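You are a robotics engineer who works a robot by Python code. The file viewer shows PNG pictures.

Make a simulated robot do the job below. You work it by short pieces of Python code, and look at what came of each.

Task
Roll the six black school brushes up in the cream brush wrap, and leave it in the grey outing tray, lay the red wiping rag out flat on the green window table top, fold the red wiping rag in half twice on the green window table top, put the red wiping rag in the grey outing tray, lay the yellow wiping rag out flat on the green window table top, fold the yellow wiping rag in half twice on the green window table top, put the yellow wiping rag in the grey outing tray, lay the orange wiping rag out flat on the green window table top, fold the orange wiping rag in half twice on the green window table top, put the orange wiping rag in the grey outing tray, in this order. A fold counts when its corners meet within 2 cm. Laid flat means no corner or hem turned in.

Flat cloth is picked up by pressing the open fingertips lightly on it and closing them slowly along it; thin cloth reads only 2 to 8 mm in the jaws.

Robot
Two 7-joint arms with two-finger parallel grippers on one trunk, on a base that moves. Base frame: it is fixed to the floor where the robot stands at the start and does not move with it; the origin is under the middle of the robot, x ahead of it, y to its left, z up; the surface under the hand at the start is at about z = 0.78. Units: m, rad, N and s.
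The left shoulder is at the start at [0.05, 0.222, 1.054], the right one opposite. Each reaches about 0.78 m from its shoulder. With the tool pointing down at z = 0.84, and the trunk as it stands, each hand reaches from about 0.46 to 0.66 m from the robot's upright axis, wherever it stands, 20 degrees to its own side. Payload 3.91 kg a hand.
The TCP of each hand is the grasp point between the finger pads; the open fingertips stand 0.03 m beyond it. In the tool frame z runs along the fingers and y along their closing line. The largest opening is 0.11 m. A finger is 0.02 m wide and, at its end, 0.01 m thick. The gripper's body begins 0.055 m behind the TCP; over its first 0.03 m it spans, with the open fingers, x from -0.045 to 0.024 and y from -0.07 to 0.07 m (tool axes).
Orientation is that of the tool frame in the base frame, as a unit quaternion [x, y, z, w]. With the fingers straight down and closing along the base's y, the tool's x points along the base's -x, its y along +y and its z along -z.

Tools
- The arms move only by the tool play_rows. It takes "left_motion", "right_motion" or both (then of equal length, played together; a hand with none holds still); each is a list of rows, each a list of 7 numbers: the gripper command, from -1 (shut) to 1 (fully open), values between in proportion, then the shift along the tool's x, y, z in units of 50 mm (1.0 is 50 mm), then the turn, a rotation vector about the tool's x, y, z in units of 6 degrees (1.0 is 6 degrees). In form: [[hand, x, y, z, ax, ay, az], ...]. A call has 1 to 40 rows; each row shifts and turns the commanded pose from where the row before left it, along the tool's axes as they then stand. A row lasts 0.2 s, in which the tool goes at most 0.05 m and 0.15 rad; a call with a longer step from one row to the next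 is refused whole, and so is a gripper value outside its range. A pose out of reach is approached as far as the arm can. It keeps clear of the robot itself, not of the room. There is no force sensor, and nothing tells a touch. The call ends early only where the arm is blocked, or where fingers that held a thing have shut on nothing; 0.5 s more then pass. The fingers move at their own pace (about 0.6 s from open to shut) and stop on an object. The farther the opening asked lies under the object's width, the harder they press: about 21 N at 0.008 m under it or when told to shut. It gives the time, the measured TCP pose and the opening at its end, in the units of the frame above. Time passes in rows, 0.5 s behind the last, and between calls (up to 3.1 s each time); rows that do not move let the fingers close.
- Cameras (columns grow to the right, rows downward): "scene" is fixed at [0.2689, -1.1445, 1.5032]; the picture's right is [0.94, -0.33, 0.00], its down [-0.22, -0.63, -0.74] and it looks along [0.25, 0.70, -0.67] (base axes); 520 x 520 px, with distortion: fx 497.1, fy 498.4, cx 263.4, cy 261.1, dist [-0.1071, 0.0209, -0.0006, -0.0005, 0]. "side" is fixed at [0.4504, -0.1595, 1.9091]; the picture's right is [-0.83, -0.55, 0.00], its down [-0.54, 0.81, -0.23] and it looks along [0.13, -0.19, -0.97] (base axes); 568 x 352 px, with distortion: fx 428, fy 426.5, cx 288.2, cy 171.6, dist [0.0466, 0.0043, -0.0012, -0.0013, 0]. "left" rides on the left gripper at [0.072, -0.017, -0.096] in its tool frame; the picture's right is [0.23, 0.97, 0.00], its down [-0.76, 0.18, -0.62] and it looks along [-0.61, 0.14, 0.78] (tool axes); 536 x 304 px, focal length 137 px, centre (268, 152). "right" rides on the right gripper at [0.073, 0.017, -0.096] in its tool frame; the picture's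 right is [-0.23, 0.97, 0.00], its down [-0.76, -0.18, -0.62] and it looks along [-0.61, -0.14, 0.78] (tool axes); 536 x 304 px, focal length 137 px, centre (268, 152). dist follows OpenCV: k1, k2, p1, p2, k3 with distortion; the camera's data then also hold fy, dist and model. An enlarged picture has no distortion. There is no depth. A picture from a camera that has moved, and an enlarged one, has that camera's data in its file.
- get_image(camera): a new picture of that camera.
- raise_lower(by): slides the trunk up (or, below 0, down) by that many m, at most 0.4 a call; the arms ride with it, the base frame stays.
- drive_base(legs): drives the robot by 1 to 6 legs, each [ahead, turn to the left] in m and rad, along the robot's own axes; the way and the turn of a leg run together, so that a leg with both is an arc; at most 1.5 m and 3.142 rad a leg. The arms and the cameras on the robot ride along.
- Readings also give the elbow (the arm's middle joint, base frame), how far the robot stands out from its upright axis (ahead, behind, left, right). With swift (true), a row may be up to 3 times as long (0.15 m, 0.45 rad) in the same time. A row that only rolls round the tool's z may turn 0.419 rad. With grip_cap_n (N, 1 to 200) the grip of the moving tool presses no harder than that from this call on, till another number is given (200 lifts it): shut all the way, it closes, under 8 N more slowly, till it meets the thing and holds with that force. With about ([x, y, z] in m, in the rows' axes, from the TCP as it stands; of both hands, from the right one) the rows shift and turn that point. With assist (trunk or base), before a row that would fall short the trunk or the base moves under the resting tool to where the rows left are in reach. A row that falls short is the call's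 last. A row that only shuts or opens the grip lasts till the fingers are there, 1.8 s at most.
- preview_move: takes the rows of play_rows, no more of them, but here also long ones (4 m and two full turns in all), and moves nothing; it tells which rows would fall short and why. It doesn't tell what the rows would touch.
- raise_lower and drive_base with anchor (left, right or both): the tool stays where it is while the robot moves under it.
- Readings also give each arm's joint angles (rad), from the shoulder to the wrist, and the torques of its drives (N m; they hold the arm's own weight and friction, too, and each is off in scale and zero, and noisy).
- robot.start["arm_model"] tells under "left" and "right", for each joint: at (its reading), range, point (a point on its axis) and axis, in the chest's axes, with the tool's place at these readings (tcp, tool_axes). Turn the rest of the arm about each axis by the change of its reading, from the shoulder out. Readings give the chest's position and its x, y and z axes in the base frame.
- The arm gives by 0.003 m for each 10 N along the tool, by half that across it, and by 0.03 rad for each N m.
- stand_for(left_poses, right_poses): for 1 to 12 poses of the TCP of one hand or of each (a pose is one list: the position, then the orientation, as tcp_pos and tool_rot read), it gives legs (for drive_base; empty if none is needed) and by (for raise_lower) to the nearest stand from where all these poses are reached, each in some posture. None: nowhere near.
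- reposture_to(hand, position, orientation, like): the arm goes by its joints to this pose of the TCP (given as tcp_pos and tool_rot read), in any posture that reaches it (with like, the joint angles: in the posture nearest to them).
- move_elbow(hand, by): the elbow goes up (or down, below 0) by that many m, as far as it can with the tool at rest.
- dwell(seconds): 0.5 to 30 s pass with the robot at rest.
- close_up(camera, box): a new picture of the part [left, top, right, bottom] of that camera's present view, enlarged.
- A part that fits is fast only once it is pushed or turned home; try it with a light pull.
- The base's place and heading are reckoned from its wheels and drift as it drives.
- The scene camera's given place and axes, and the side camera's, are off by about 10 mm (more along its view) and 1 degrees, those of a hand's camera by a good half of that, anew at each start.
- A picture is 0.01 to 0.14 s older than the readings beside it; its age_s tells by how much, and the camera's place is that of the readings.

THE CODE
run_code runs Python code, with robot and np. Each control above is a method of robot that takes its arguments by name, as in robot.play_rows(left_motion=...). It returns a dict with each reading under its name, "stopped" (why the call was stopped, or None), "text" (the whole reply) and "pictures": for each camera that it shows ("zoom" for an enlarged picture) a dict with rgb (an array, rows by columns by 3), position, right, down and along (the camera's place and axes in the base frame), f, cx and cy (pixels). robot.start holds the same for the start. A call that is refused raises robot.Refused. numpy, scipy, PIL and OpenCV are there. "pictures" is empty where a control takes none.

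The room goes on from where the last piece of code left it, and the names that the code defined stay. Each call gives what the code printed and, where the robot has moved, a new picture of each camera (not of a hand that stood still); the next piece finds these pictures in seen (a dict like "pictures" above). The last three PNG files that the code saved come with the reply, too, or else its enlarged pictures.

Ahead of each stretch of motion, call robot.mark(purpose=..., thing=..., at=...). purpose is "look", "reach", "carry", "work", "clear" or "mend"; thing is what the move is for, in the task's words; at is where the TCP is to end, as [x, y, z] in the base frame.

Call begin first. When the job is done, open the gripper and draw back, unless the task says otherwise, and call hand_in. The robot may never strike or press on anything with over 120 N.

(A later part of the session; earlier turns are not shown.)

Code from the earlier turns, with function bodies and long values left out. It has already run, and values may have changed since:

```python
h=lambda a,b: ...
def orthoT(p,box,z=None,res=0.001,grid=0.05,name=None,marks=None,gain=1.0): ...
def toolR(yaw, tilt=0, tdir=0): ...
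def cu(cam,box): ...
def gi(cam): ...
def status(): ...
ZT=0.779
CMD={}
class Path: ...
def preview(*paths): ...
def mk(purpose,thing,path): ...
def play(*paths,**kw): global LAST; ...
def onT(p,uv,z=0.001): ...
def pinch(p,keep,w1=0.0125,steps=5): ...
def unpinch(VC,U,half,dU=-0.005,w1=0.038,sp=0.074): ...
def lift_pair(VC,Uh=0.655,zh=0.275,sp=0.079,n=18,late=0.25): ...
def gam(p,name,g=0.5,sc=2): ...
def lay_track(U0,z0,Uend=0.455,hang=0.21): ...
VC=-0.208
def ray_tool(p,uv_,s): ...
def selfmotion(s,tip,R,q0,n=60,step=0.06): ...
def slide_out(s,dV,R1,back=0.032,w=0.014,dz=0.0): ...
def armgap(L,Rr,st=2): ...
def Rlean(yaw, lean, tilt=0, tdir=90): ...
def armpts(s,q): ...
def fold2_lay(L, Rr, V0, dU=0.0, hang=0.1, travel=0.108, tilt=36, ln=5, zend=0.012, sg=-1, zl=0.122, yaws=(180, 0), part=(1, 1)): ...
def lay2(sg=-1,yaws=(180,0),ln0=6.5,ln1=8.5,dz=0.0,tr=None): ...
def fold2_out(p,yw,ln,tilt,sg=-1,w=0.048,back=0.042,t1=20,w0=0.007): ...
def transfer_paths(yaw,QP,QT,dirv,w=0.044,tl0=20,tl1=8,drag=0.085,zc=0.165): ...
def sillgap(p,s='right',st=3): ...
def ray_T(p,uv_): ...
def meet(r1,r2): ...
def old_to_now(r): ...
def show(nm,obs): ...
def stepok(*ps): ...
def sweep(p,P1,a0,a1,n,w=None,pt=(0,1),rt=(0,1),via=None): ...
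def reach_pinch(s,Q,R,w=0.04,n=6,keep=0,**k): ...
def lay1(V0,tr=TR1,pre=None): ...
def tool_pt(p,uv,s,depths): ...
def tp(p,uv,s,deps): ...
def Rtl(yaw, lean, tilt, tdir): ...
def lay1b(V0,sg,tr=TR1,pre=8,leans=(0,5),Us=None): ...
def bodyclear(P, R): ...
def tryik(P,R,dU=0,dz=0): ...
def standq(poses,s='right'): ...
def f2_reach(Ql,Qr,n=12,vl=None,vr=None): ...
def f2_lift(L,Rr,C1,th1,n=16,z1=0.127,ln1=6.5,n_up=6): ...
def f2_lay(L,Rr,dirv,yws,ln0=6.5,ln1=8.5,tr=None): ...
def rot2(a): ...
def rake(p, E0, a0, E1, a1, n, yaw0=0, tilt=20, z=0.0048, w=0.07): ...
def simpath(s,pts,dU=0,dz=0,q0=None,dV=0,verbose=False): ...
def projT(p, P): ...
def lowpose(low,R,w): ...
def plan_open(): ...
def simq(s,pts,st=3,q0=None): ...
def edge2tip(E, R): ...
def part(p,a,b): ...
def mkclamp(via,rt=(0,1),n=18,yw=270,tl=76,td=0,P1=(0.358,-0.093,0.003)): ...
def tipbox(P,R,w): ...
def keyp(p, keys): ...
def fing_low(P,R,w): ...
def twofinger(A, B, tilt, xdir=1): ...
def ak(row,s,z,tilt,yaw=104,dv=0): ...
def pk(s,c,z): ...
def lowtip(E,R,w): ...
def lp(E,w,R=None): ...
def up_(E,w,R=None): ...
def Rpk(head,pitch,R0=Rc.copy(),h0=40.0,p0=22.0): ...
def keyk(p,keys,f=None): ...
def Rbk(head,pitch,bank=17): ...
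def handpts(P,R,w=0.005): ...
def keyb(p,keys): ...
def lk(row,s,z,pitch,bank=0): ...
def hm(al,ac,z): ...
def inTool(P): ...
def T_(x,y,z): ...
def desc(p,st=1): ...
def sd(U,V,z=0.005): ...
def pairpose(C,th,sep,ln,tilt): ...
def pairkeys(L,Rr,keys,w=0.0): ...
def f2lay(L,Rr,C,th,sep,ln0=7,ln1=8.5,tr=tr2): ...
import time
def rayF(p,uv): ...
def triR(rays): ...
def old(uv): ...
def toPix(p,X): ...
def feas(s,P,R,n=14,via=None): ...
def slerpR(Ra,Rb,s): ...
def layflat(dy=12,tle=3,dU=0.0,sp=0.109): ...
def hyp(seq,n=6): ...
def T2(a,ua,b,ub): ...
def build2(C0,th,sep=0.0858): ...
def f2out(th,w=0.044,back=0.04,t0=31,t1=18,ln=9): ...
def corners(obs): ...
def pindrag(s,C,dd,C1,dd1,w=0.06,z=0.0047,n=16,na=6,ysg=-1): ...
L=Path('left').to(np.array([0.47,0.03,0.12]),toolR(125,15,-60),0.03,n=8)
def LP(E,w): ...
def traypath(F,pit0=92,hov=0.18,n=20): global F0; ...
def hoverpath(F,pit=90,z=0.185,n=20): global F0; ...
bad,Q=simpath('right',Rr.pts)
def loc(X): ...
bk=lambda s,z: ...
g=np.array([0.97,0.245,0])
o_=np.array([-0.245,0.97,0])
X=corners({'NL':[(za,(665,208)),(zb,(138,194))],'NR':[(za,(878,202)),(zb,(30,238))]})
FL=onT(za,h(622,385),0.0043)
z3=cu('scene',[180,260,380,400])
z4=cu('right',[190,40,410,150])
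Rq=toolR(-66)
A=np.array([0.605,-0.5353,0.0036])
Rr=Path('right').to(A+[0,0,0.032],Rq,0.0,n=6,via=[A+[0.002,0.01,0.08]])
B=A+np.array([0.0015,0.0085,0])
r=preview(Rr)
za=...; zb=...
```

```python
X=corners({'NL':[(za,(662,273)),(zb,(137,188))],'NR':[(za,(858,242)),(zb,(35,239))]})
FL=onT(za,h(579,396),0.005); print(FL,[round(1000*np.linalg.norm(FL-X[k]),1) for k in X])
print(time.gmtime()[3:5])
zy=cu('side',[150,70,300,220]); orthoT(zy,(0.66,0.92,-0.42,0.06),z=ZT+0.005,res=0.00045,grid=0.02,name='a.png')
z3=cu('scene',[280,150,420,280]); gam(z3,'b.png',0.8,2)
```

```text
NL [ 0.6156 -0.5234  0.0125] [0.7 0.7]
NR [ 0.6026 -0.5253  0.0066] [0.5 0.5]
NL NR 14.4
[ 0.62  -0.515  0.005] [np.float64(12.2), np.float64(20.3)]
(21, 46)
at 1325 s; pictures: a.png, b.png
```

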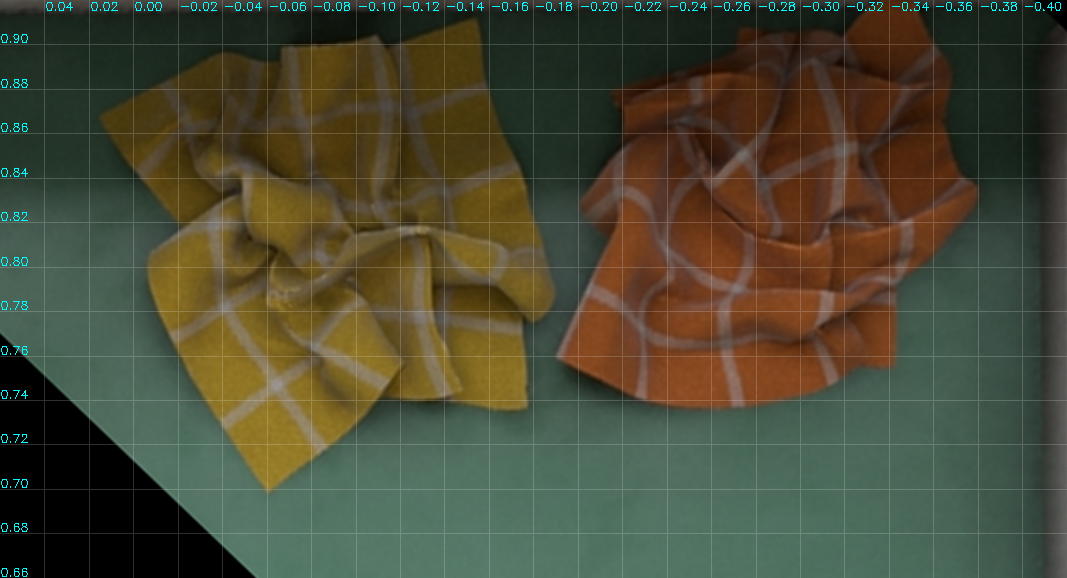

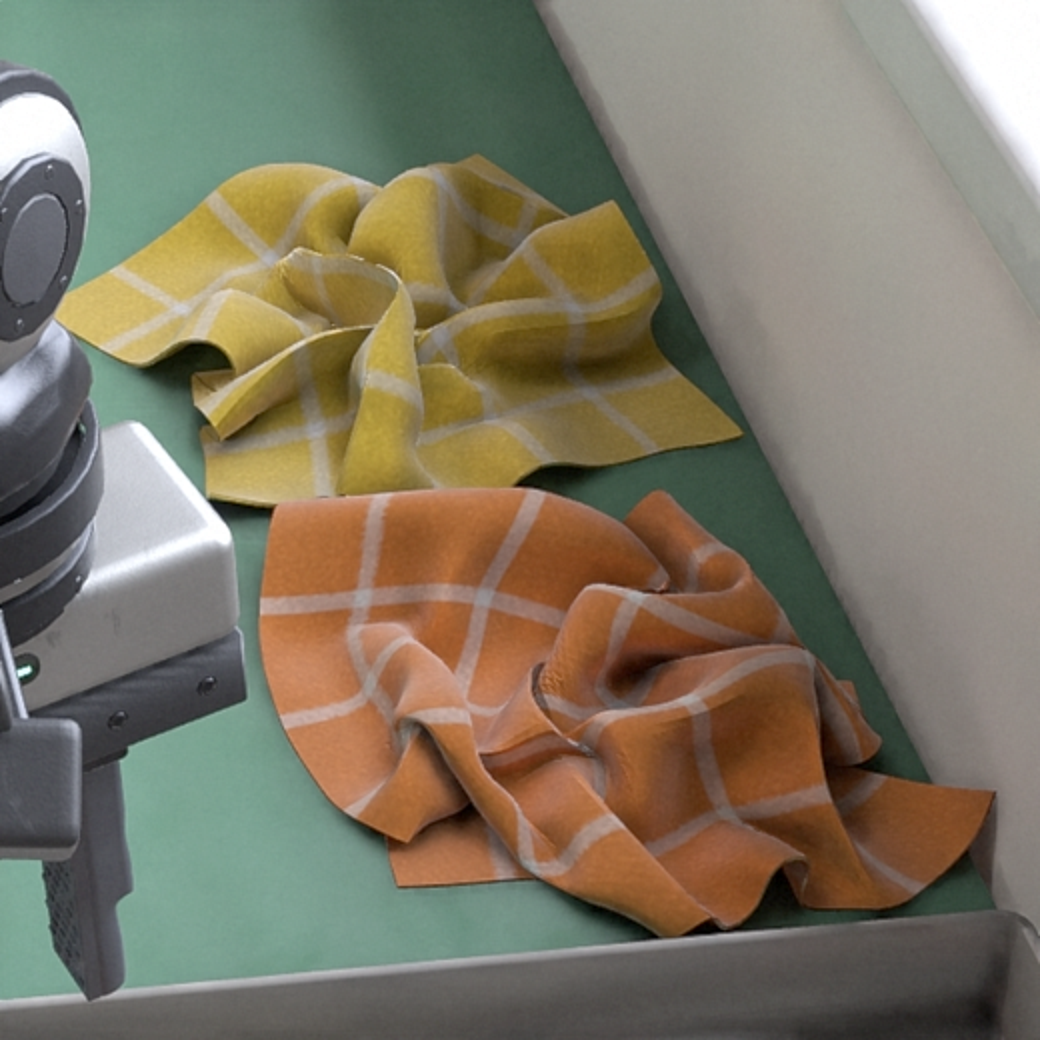

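```python
g=np.array([0.954,0.30,0]); 
B=np.array([0.607,-0.532,0.0036]); A=np.array([0.6471,-0.5194,0.0072])
def TF(A,B,dz=0):
    for xd in (1,-1):
        P,R,w=twofinger(A+[0,0,dz],B+[0,0,dz],0,xd)
        if R[1,0]<0: return P,R,w
    P,R,w=twofinger(B+[0,0,dz],A+[0,0,dz],0,1); return P,R,w
P,R,w=TF(A,B); print(P,np.round(R,2),w)
assert R[1,0]<-0.9
Rr=Path('right').to(P+[0,0,0.035],R,w,n=5,via=[P+[0,0.01,0.08]])
for dz in (0.02,0.01,0.004,0,0): Rr.add(*TF(A,B,dz))
for s in (0.003,0.006,0.006,0.006,0.006): Rr.add(*TF(A,B+s*g))
for dz in (0.006,0.018,0.035): Rr.add(*TF(A,B+0.006*g,dz))
Rr.to(np.array([0.625,-0.47,0.10]),toolR(-75,8,0),0.03,n=5,via=[P+[0,0.005,0.08]])
print(stepok(Rr)); r=preview(Rr)
if 'short' not in r['text']:
    mk('work','red wiping rag',Rr); play(Rr)
    za=cu('right',[258,50,302,80]); gam(za,'a.png',0.55,2)
    zb=cu('scene',[270,325,345,400]); gam(zb,'b.png',0.55,2)
```

```text
[ 0.627  -0.5257  0.0054] [[ 0.3  -0.95  0.08]
 [-0.95 -0.3   0.03]
 [ 0.   -0.09 -1.  ]] 0.03218684629123162
max step 0.015 0.023
True
23 rows: every row is in reach
right tip [ 0.6225 -0.4702  0.1011] err mm [-2.5 -0.2  1.1] rot err [-0.2  0.  -0.3] w 0.0288 q [ 1.24  0.94 -1.    1.84 -1.79  1.82  2.1 ] tq [11.42, 2.53, 6.17, 1.24]
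at 1330 s; pictures: scene, side, a.png, b.png
```

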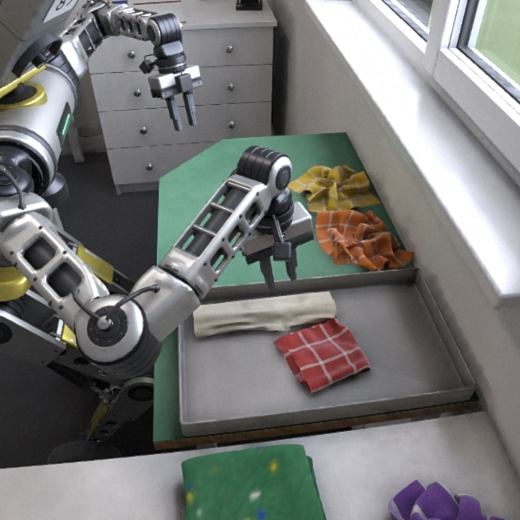

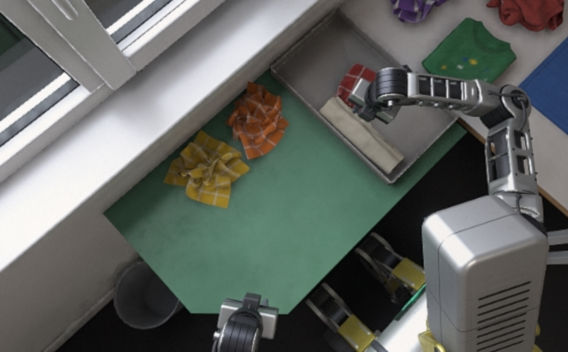

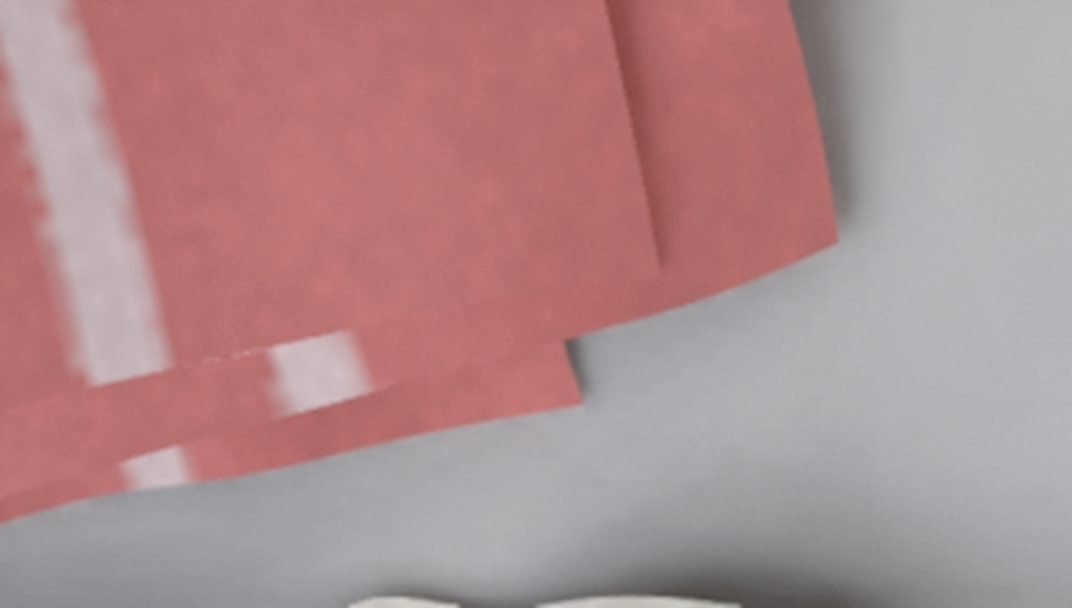

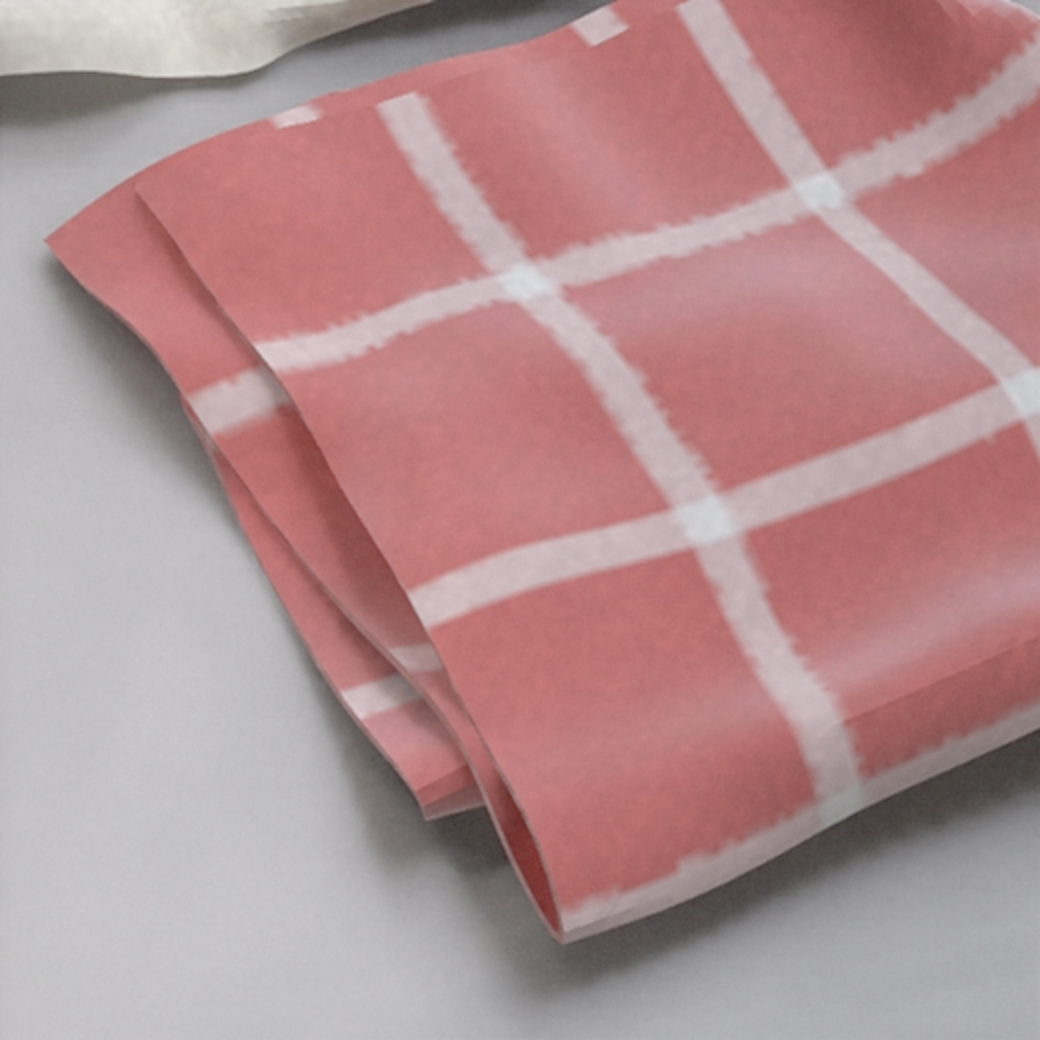

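```python
X=corners({'NL':[(za,(660,275)),(zb,(135,190))],'NR':[(za,(838,242)),(zb,(44,240))]})
FL=onT(za,h(582,404),0.005); print(FL,[round(1000*np.linalg.norm(FL-X[k]),1) for k in X])
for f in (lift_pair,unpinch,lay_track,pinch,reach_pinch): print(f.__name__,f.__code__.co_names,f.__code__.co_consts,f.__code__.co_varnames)
zy=cu('side',[165,125,255,215]); orthoT(zy,(0.68,0.84,-0.21,0.02),z=ZT+0.002,res=0.00022,grid=0.02,name='a.png')
z3=cu('scene',[280,160,360,240]); gam(z3,'b.png',0.8,2); gam(zy,'c.png',0.7,2)
```

```text
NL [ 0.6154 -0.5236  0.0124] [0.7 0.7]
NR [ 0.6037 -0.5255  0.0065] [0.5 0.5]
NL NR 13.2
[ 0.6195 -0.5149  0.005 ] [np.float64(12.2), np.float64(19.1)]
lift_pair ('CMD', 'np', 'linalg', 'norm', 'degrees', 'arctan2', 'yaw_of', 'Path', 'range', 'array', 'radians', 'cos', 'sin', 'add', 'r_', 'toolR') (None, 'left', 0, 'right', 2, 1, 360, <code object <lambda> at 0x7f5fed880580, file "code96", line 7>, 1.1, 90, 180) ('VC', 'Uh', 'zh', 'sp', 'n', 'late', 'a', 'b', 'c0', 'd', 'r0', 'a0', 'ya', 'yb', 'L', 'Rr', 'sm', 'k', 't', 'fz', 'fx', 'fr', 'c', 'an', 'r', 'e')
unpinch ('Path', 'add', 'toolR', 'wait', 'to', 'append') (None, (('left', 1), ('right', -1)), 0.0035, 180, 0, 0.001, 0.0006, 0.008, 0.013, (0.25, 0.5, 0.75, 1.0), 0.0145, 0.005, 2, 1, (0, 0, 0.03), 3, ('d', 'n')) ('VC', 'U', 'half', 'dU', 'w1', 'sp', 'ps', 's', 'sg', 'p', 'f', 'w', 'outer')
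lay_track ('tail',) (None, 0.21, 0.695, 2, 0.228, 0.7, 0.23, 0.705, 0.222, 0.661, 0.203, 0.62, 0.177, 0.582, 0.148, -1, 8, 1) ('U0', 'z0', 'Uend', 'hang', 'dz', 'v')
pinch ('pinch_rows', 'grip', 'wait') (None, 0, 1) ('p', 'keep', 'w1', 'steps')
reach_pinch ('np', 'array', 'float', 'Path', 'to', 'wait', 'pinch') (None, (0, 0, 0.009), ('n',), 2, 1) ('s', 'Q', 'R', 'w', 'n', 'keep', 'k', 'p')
at 1330 s; pictures: a.png, b.png, c.png
```

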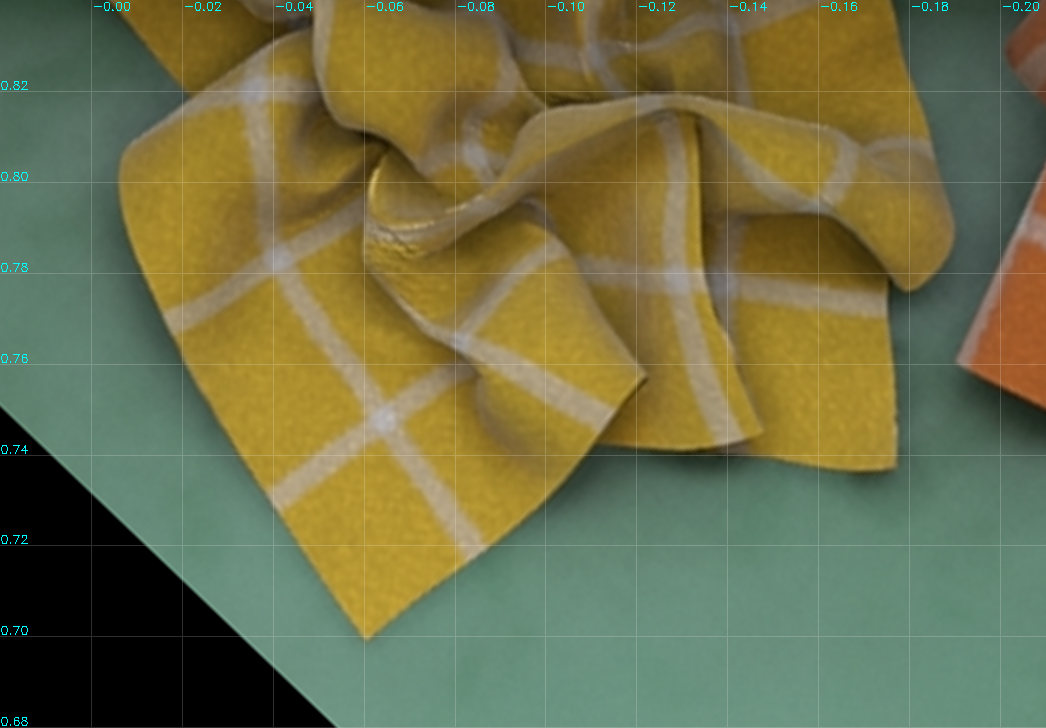

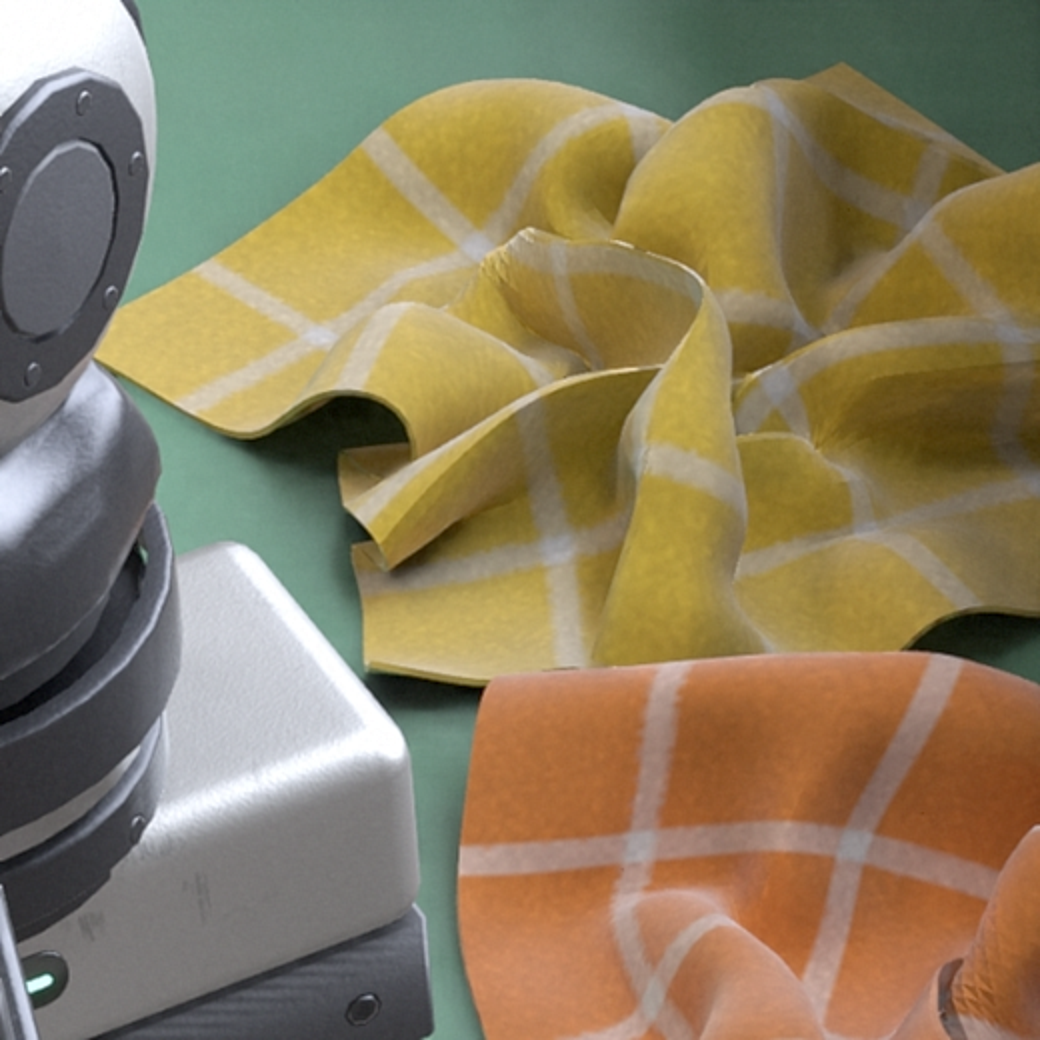

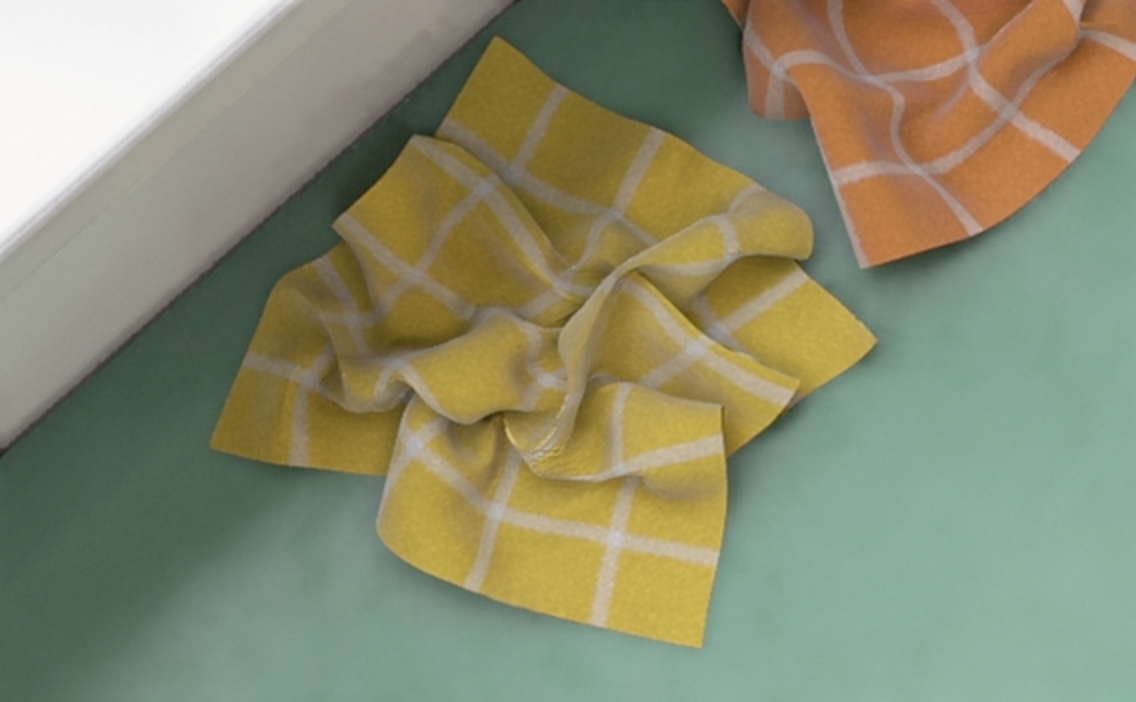

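```python
import inspect
print(status())
ps=gi('side'); pc=gi('scene')
orthoT(ps,(0.38,0.95,-0.72,0.20),z=ZT+0.003,res=0.001,grid=0.05,name='o1.png')
gam(pc,'sc.png',1.0,2)
```

```text
left tcp [0.4723 0.0399 0.9295] tip [0.4761 0.0334 0.9005] z [ 0.13 -0.22 -0.97] yaw 125.4 w 0.0304 q [ 1.9   1.39 -1.67  2.37  1.79 -1.43  0.03] tq [5.18, -2.2, 4.49, -0.99, -0.15, 0.3, -0.17] elb z 1.075
right tcp [ 0.6183 -0.4701  0.9098] tip [ 0.6225 -0.4702  0.8801] z [ 0.14 -0.   -0.99] yaw -75.4 w 0.0288 q [ 1.24  0.94 -1.    1.84 -1.79  1.82  2.1 ] tq [11.42, 2.53, 6.17, 1.24, -0.08, -0.11, 0.06] elb z 1.003
t 1329.9 stopped None chest [ 0.1576 -0.2042  1.0531]
None
at 1330 s; pictures: o1.png, sc.png
```

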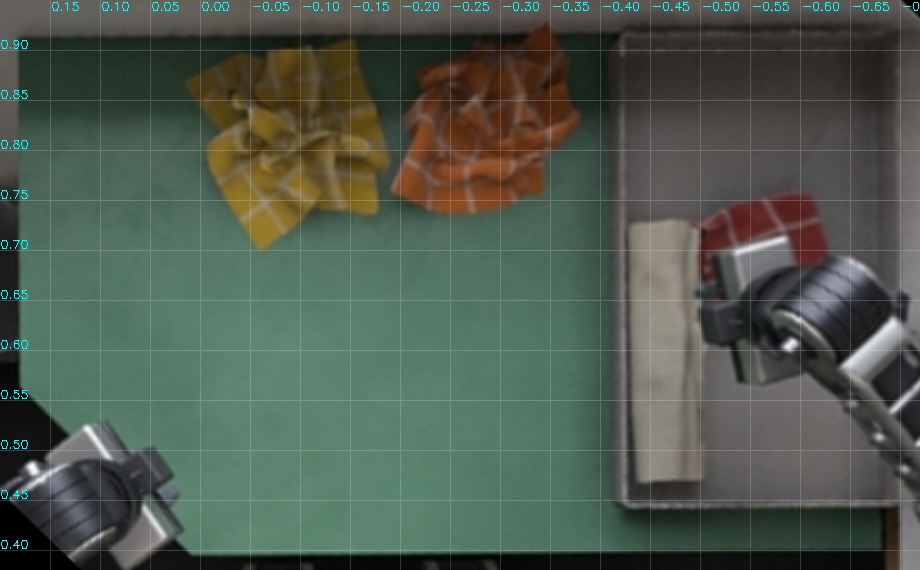

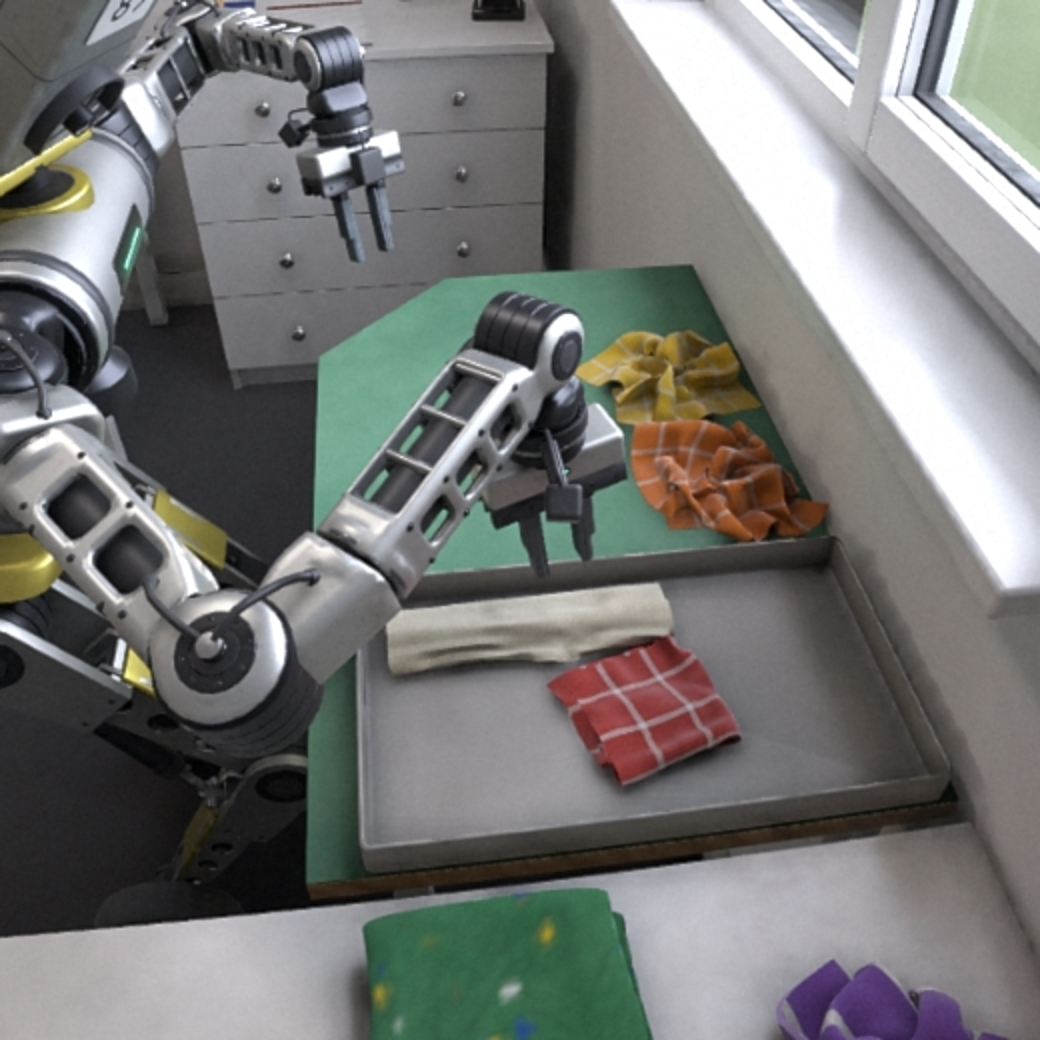

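```python
c=projT(ps,np.array([0.79,-0.08,0.0])) if False else None
import numpy as np
def px(p,U,V,z=0.0):
    return np.array(projT(p,np.array([U,V,z])))
try:
    a=px(ps,0.79,-0.08); print(a)
except Exception as e: print(e)
a=px(ps,0.79,-0.08); b=px(pc,0.79,-0.08); print(a,b)
zs=cu('side',[a[0]-55,a[1]-55,a[0]+55,a[1]+55]); zc=cu('scene',[b[0]-50,b[1]-45,b[0]+50,b[1]+45])
orthoT(zs,(0.66,0.93,-0.22,0.05),z=ZT+0.003,res=0.0003,grid=0.02,name='o1.png',gain=1.5)
gam(zc,'sc.png',0.8,2)
print(zc['rgb'].shape, zs['rgb'].shape)
```

```text
[210.3081 179.2263]
[210.3081 179.2263] [322.6451 188.1583]
(520, 520, 3) (351, 568, 3)
at 1330 s; pictures: o1.png, sc.png
```

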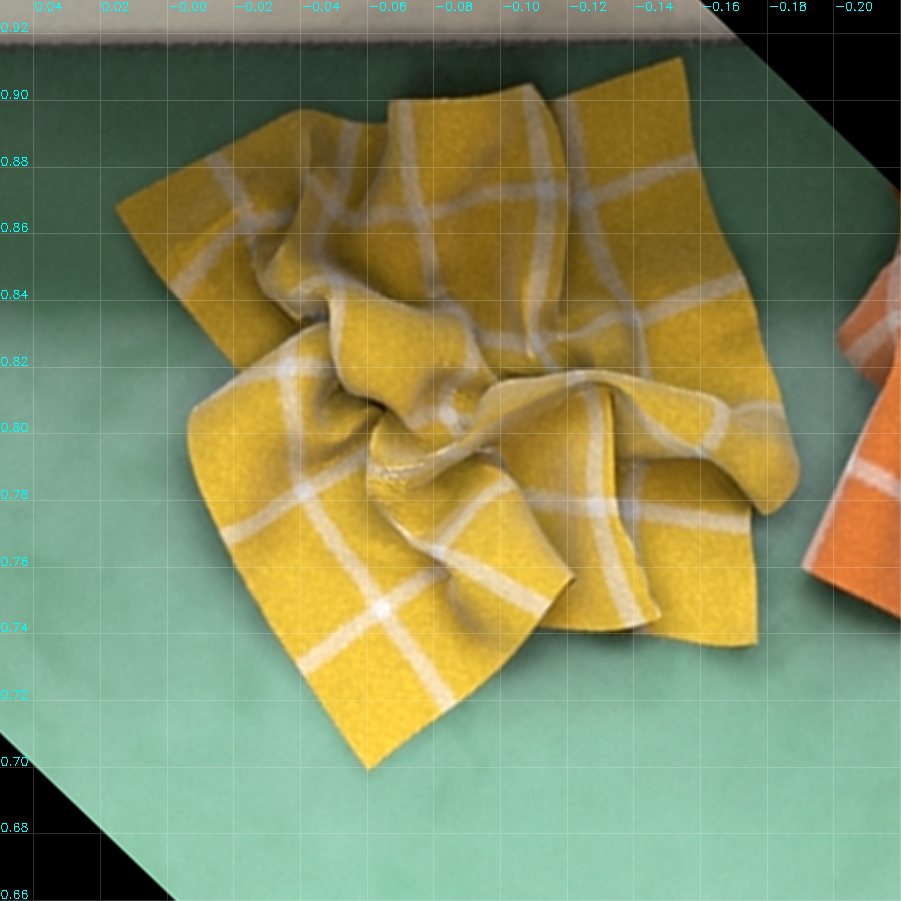

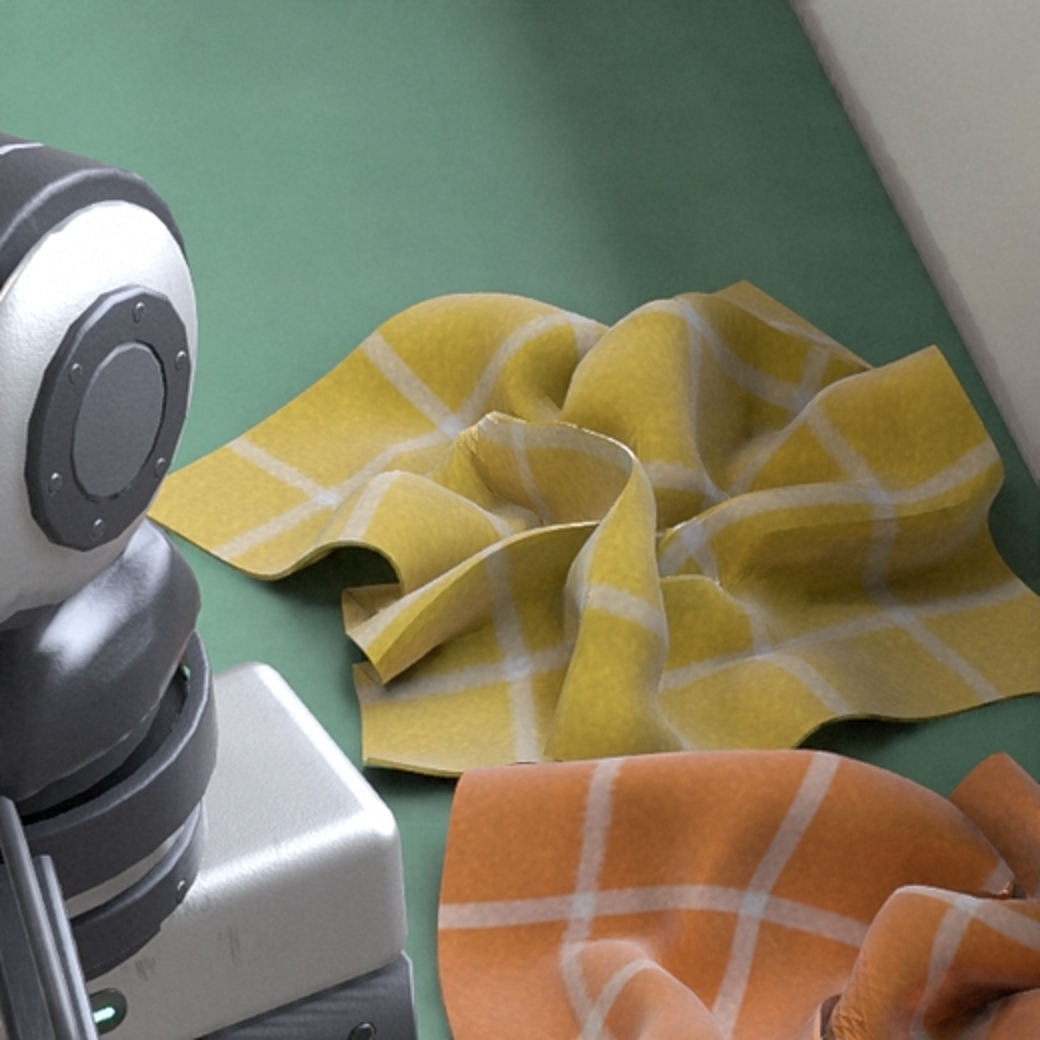

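```python
import copy
sv={k:(v[0].copy(),v[1].copy(),v[2]) for k,v in CMD.items()}
print({k:(np.round(v[0],4),v[2]) for k,v in CMD.items()})
CMD['left']=(np.array([0.64,-0.02,0.02]),toolR(200),0.0); CMD['right']=(np.array([0.70,-0.16,0.0]),toolR(20),0.0)
try:
    L,Rr=lift_pair(VC); desc(L,3); desc(Rr,3)
    CMD['left']=L.pts[-1]; CMD['right']=Rr.pts[-1]
    L,Rr=lay_track(0.655,0.275); desc(L,2); desc(Rr,4)
    CMD['left']=L.pts[-1]; CMD['right']=Rr.pts[-1]
    L,Rr=unpinch(VC,0.455,0.1235); desc(L,1); desc(Rr,2)
except Exception as e:
    import traceback; traceback.print_exc()
for k in sv: CMD[k]=sv[k]
Q=np.array([0.7286,-0.0718,0.0])
L=reach_pinch('left',Q,toolR(218),w=0.04,n=14); desc(L,1)
```

```text
{'left': (array([0.4777, 0.0335, 0.1206]), np.float64(0.03)), 'right': (array([ 0.625, -0.47 ,  0.1  ]), np.float64(0.03))}
0 [ 0.64 -0.02  0.02] tilt 0 tdir 0 x [-0.94 -0.34  0.  ] w 0.0
3 [ 0.642 -0.018  0.043] tilt 0 tdir 0 x [-0.95 -0.32  0.  ] w 0
6 [ 0.646 -0.019  0.098] tilt 0 tdir 0 x [-0.97 -0.26  0.  ] w 0
9 [ 0.65  -0.043  0.167] tilt 0 tdir 0 x [-0.98 -0.17  0.  ] w 0
12 [ 0.653 -0.08   0.23 ] tilt 0 tdir 0 x [-1.   -0.09  0.  ] w 0
15 [ 0.655 -0.114  0.27 ] tilt 0 tdir 0 x [-1.   -0.03  0.  ] w 0
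18 [ 0.655 -0.129  0.275] tilt 0 tdir 0 x [-1.  0.  0.] w 0
0 [ 0.7  -0.16  0.  ] tilt 0 tdir 0 x [0.94 0.34 0.  ] w 0.0
3 [ 0.698 -0.162  0.024] tilt 0 tdir 0 x [0.85 0.53 0.  ] w 0
6 [ 0.693 -0.169  0.084] tilt 0 tdir 0 x [0.48 0.88 0.  ] w 0
9 [ 0.682 -0.198  0.158] tilt 0 tdir 0 x [-0.17  0.98  0.  ] w 0
12 [ 0.67  -0.237  0.227] tilt 0 tdir 0 x [-0.75  0.66  0.  ] w 0
15 [ 0.659 -0.272  0.27 ] tilt 0 tdir 0 x [-0.98  0.21  0.  ] w 0
18 [ 0.655 -0.287  0.275] tilt 0 tdir 0 x [-1.  0.  0.] w 0
Traceback (most recent call last):
  File "code666", line 8, in <module>
    L,Rr=lay_track(0.655,0.275); desc(L,2); desc(Rr,4)
    ^^^^
ValueError: too many values to unpack (expected 2)
0 [0.478 0.033 0.121] tilt 15 tdir -60 x [-0.56  0.79 -0.25] w 0.03
1 [0.487 0.03  0.117] tilt 14 tdir -59 x [-0.61  0.75 -0.24] w 0.0307
2 [0.499 0.025 0.111] tilt 14 tdir -56 x [-0.67  0.71 -0.23] w 0.0313
3 [0.513 0.018 0.105] tilt 13 tdir -54 x [-0.74  0.64 -0.22] w 0.032
4 [0.531 0.011 0.097] tilt 12 tdir -51 x [-0.81  0.56 -0.2 ] w 0.0327
5 [0.55  0.003 0.088] tilt 11 tdir -47 x [-0.87  0.45 -0.18] w 0.0333
6 [ 0.571 -0.005  0.079] tilt 10 tdir -43 x [-0.93  0.33 -0.16] w 0.034
7 [ 0.592 -0.015  0.07 ] tilt 9 tdir -39 x [-0.97  0.2  -0.13] w 0.0347
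8 [ 0.614 -0.024  0.06 ] tilt 7 tdir -35 x [-0.99  0.07 -0.11] w 0.0353
9 [ 0.636 -0.033  0.05 ] tilt 6 tdir -31 x [-0.99 -0.07 -0.08] w 0.036
10 [ 0.656 -0.042  0.041] tilt 5 tdir -27 x [-0.98 -0.2  -0.06] w 0.0367
11 [ 0.676 -0.05   0.033] tilt 3 tdir -24 x [-0.95 -0.32 -0.04] w 0.0373
12 [ 0.693 -0.057  0.025] tilt 2 tdir -21 x [-0.91 -0.42 -0.03] w 0.038
13 [ 0.708 -0.063  0.018] tilt 1 tdir -18 x [-0.86 -0.5  -0.02] w 0.0387
14 [ 0.72  -0.068  0.013] tilt 1 tdir -16 x [-0.82 -0.57 -0.01] w 0.0393
15 [ 0.729 -0.072  0.009] tilt 0 tdir 0 x [-0.79 -0.62  0.  ] w 0.04
16 [ 0.729 -0.072  0.005] tilt 0 tdir 0 x [-0.79 -0.62  0.  ] w 0.04
17 [ 0.729 -0.072  0.   ] tilt 0 tdir 0 x [-0.79 -0.62  0.  ] w 0.04
18 [ 0.729 -0.072  0.   ] tilt 0 tdir 0 x [-0.79 -0.62  0.  ] w 0.04
19 [ 0.729 -0.072  0.   ] tilt 0 tdir 0 x [-0.79 -0.62  0.  ] w 0.0345
20 [ 0.729 -0.072  0.   ] tilt 0 tdir 0 x [-0.79 -0.62  0.  ] w 0.029
21 [ 0.729 -0.072  0.   ] tilt 0 tdir 0 x [-0.79 -0.62  0.  ] w 0.0235
22 [ 0.729 -0.072  0.   ] tilt 0 tdir 0 x [-0.79 -0.62  0.  ] w 0.018
23 [ 0.729 -0.072  0.   ] tilt 0 tdir 0 x [-0.79 -0.62  0.  ] w 0.0125
24 [ 0.729 -0.072  0.   ] tilt 0 tdir 0 x [-0.79 -0.62  0.  ] w 0.0
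25 [ 0.729 -0.072  0.   ] tilt 0 tdir 0 x [-0.79 -0.62  0.  ] w 0.0
at 1330 s; pictures: none, as the robot has not moved
```

```python
L=reach_pinch('left',Q,toolR(218),w=0.04,n=15,via=[np.array([0.62,-0.025,0.10]),np.array([0.715,-0.067,0.045])])
desc(L,2)
Rr=Path('right').to(np.array([0.62,-0.37,0.11]),toolR(-5,5,0),0.04,n=len(L.pts)-1)
print(len(L.pts),len(Rr.pts)); print(armgap(L,Rr,2))
r=preview(L,Rr); print(r['text'][:400])
```

```text
Traceback (most recent call last):
  File "code667", line 1, in <module>
    L=reach_pinch('left',Q,toolR(218),w=0.04,n=15,via=[np.array([0.62,-0.025,0.10]),np.array([0.715,-0.067,0.045])])
  File "code269", line 5, in reach_pinch
    return pinch(p,keep,**k)
TypeError: pinch() got an unexpected keyword argument 'via'
at 1330 s; pictures: none, as the robot has not moved
```

```python
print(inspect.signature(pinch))
def approach(s,Q,R,w=0.04,n=14,via=None,zs=0.009):
    p=Path(s).to(Q+np.array([0,0,zs]),R,w,n=n,via=via)
    p.add(Q+np.array([0,0,zs*0.5]),R,w).add(Q,R,w).add(Q,R,w)
    return p
def closeP(p,n=6,wend=0.0125):
    P,R,w=p.pts[-1]
    for x in np.linspace(w,wend,n)[1:]: p.add(P,R,x)
    p.add(P,R,0.0).add(P,R,0.0)
    return p
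L=closeP(approach('left',Q,toolR(218),0.04,n=15,via=[np.array([0.62,-0.025,0.095]),np.array([0.718,-0.068,0.04])]))
desc(L,2)
Rr=Path('right').to(np.array([0.62,-0.37,0.11]),toolR(-5,5,0),0.04,n=len(L.pts)-1)
print(len(L.pts),len(Rr.pts)); print(armgap(L,Rr,2))
r=preview(L,Rr); print(r['text'][:400])
```

```text
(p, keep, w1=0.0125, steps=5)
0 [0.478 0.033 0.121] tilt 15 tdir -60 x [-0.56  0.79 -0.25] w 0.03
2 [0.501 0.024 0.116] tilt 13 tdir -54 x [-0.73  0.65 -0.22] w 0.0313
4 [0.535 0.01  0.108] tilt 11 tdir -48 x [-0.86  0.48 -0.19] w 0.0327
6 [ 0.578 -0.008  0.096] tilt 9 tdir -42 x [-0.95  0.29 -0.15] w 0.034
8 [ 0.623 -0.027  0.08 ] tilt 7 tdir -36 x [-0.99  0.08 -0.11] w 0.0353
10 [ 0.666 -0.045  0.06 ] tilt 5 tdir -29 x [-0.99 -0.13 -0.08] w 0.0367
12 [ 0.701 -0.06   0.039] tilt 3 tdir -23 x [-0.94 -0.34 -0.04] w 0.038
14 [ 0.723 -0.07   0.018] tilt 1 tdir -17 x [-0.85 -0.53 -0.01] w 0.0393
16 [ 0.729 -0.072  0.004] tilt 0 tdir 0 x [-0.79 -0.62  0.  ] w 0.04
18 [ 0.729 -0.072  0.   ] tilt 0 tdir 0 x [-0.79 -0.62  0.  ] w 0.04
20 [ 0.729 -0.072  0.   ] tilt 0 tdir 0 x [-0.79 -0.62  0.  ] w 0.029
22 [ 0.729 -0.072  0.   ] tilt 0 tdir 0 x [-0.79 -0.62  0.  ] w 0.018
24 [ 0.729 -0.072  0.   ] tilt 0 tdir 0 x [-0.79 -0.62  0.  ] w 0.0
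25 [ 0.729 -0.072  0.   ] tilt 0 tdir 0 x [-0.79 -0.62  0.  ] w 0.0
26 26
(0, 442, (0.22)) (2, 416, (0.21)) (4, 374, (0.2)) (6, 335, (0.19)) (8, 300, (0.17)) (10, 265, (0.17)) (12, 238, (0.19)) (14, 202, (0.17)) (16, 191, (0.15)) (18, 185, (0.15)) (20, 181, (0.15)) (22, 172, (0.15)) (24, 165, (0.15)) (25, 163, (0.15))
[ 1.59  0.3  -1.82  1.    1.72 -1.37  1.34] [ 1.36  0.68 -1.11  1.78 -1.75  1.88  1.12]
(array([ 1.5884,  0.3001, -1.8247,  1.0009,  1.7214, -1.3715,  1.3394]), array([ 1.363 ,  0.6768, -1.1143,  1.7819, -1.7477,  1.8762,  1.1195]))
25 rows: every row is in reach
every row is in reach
at 1330 s; pictures: scene, side
```

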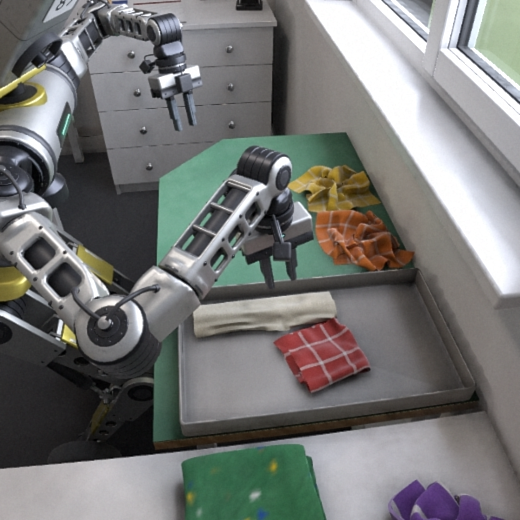

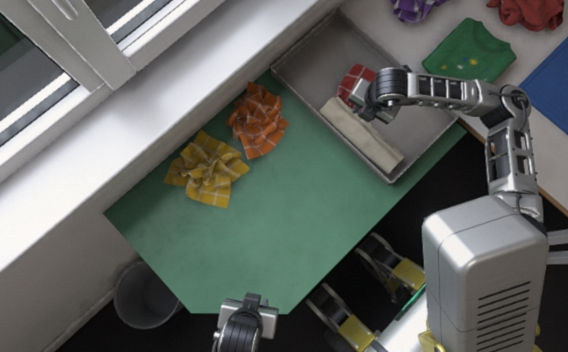

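```python
Rr=Path('right').to(np.array([0.55,-0.38,0.10]),toolR(-15,0,0),0.04,n=len(L.pts)-1)
r=preview(L,Rr)
if 'short' not in r['text']:
    mk('reach','yellow wiping rag',L); print(play(L,Rr))
pl=gi('left'); gam(pl,'l.png',0.8,2)
pc=gi('scene'); b=px(pc,0.76,-0.08); zc=cu('scene',[b[0]-60,b[1]-55,b[0]+60,b[1]+55]); gam(zc,'sc.png',0.8,2)
```

```text
25 rows: every row is in reach
left tip [ 0.7272 -0.0724  0.0026] err mm [-1.4 -0.6  2.6] rot err [-0.2 -0.1 -0. ] w 0.0031 q [ 1.57  0.31 -1.78  1.01  1.69 -1.39  1.35] tq [13.4, 0.2, 4.06, -0.79]
right tip [ 0.5475 -0.3802  0.1015] err mm [-2.5 -0.2  1.5] rot err [ 0.1 -0.   0. ] w 0.0406 q [ 1.43  0.83 -1.25  2.02 -1.56  1.81  1.44] tq [11.04, 1.48, 6.43, 0.92]
True
at 1335 s; pictures: scene, right, left, side, l.png, sc.png
```

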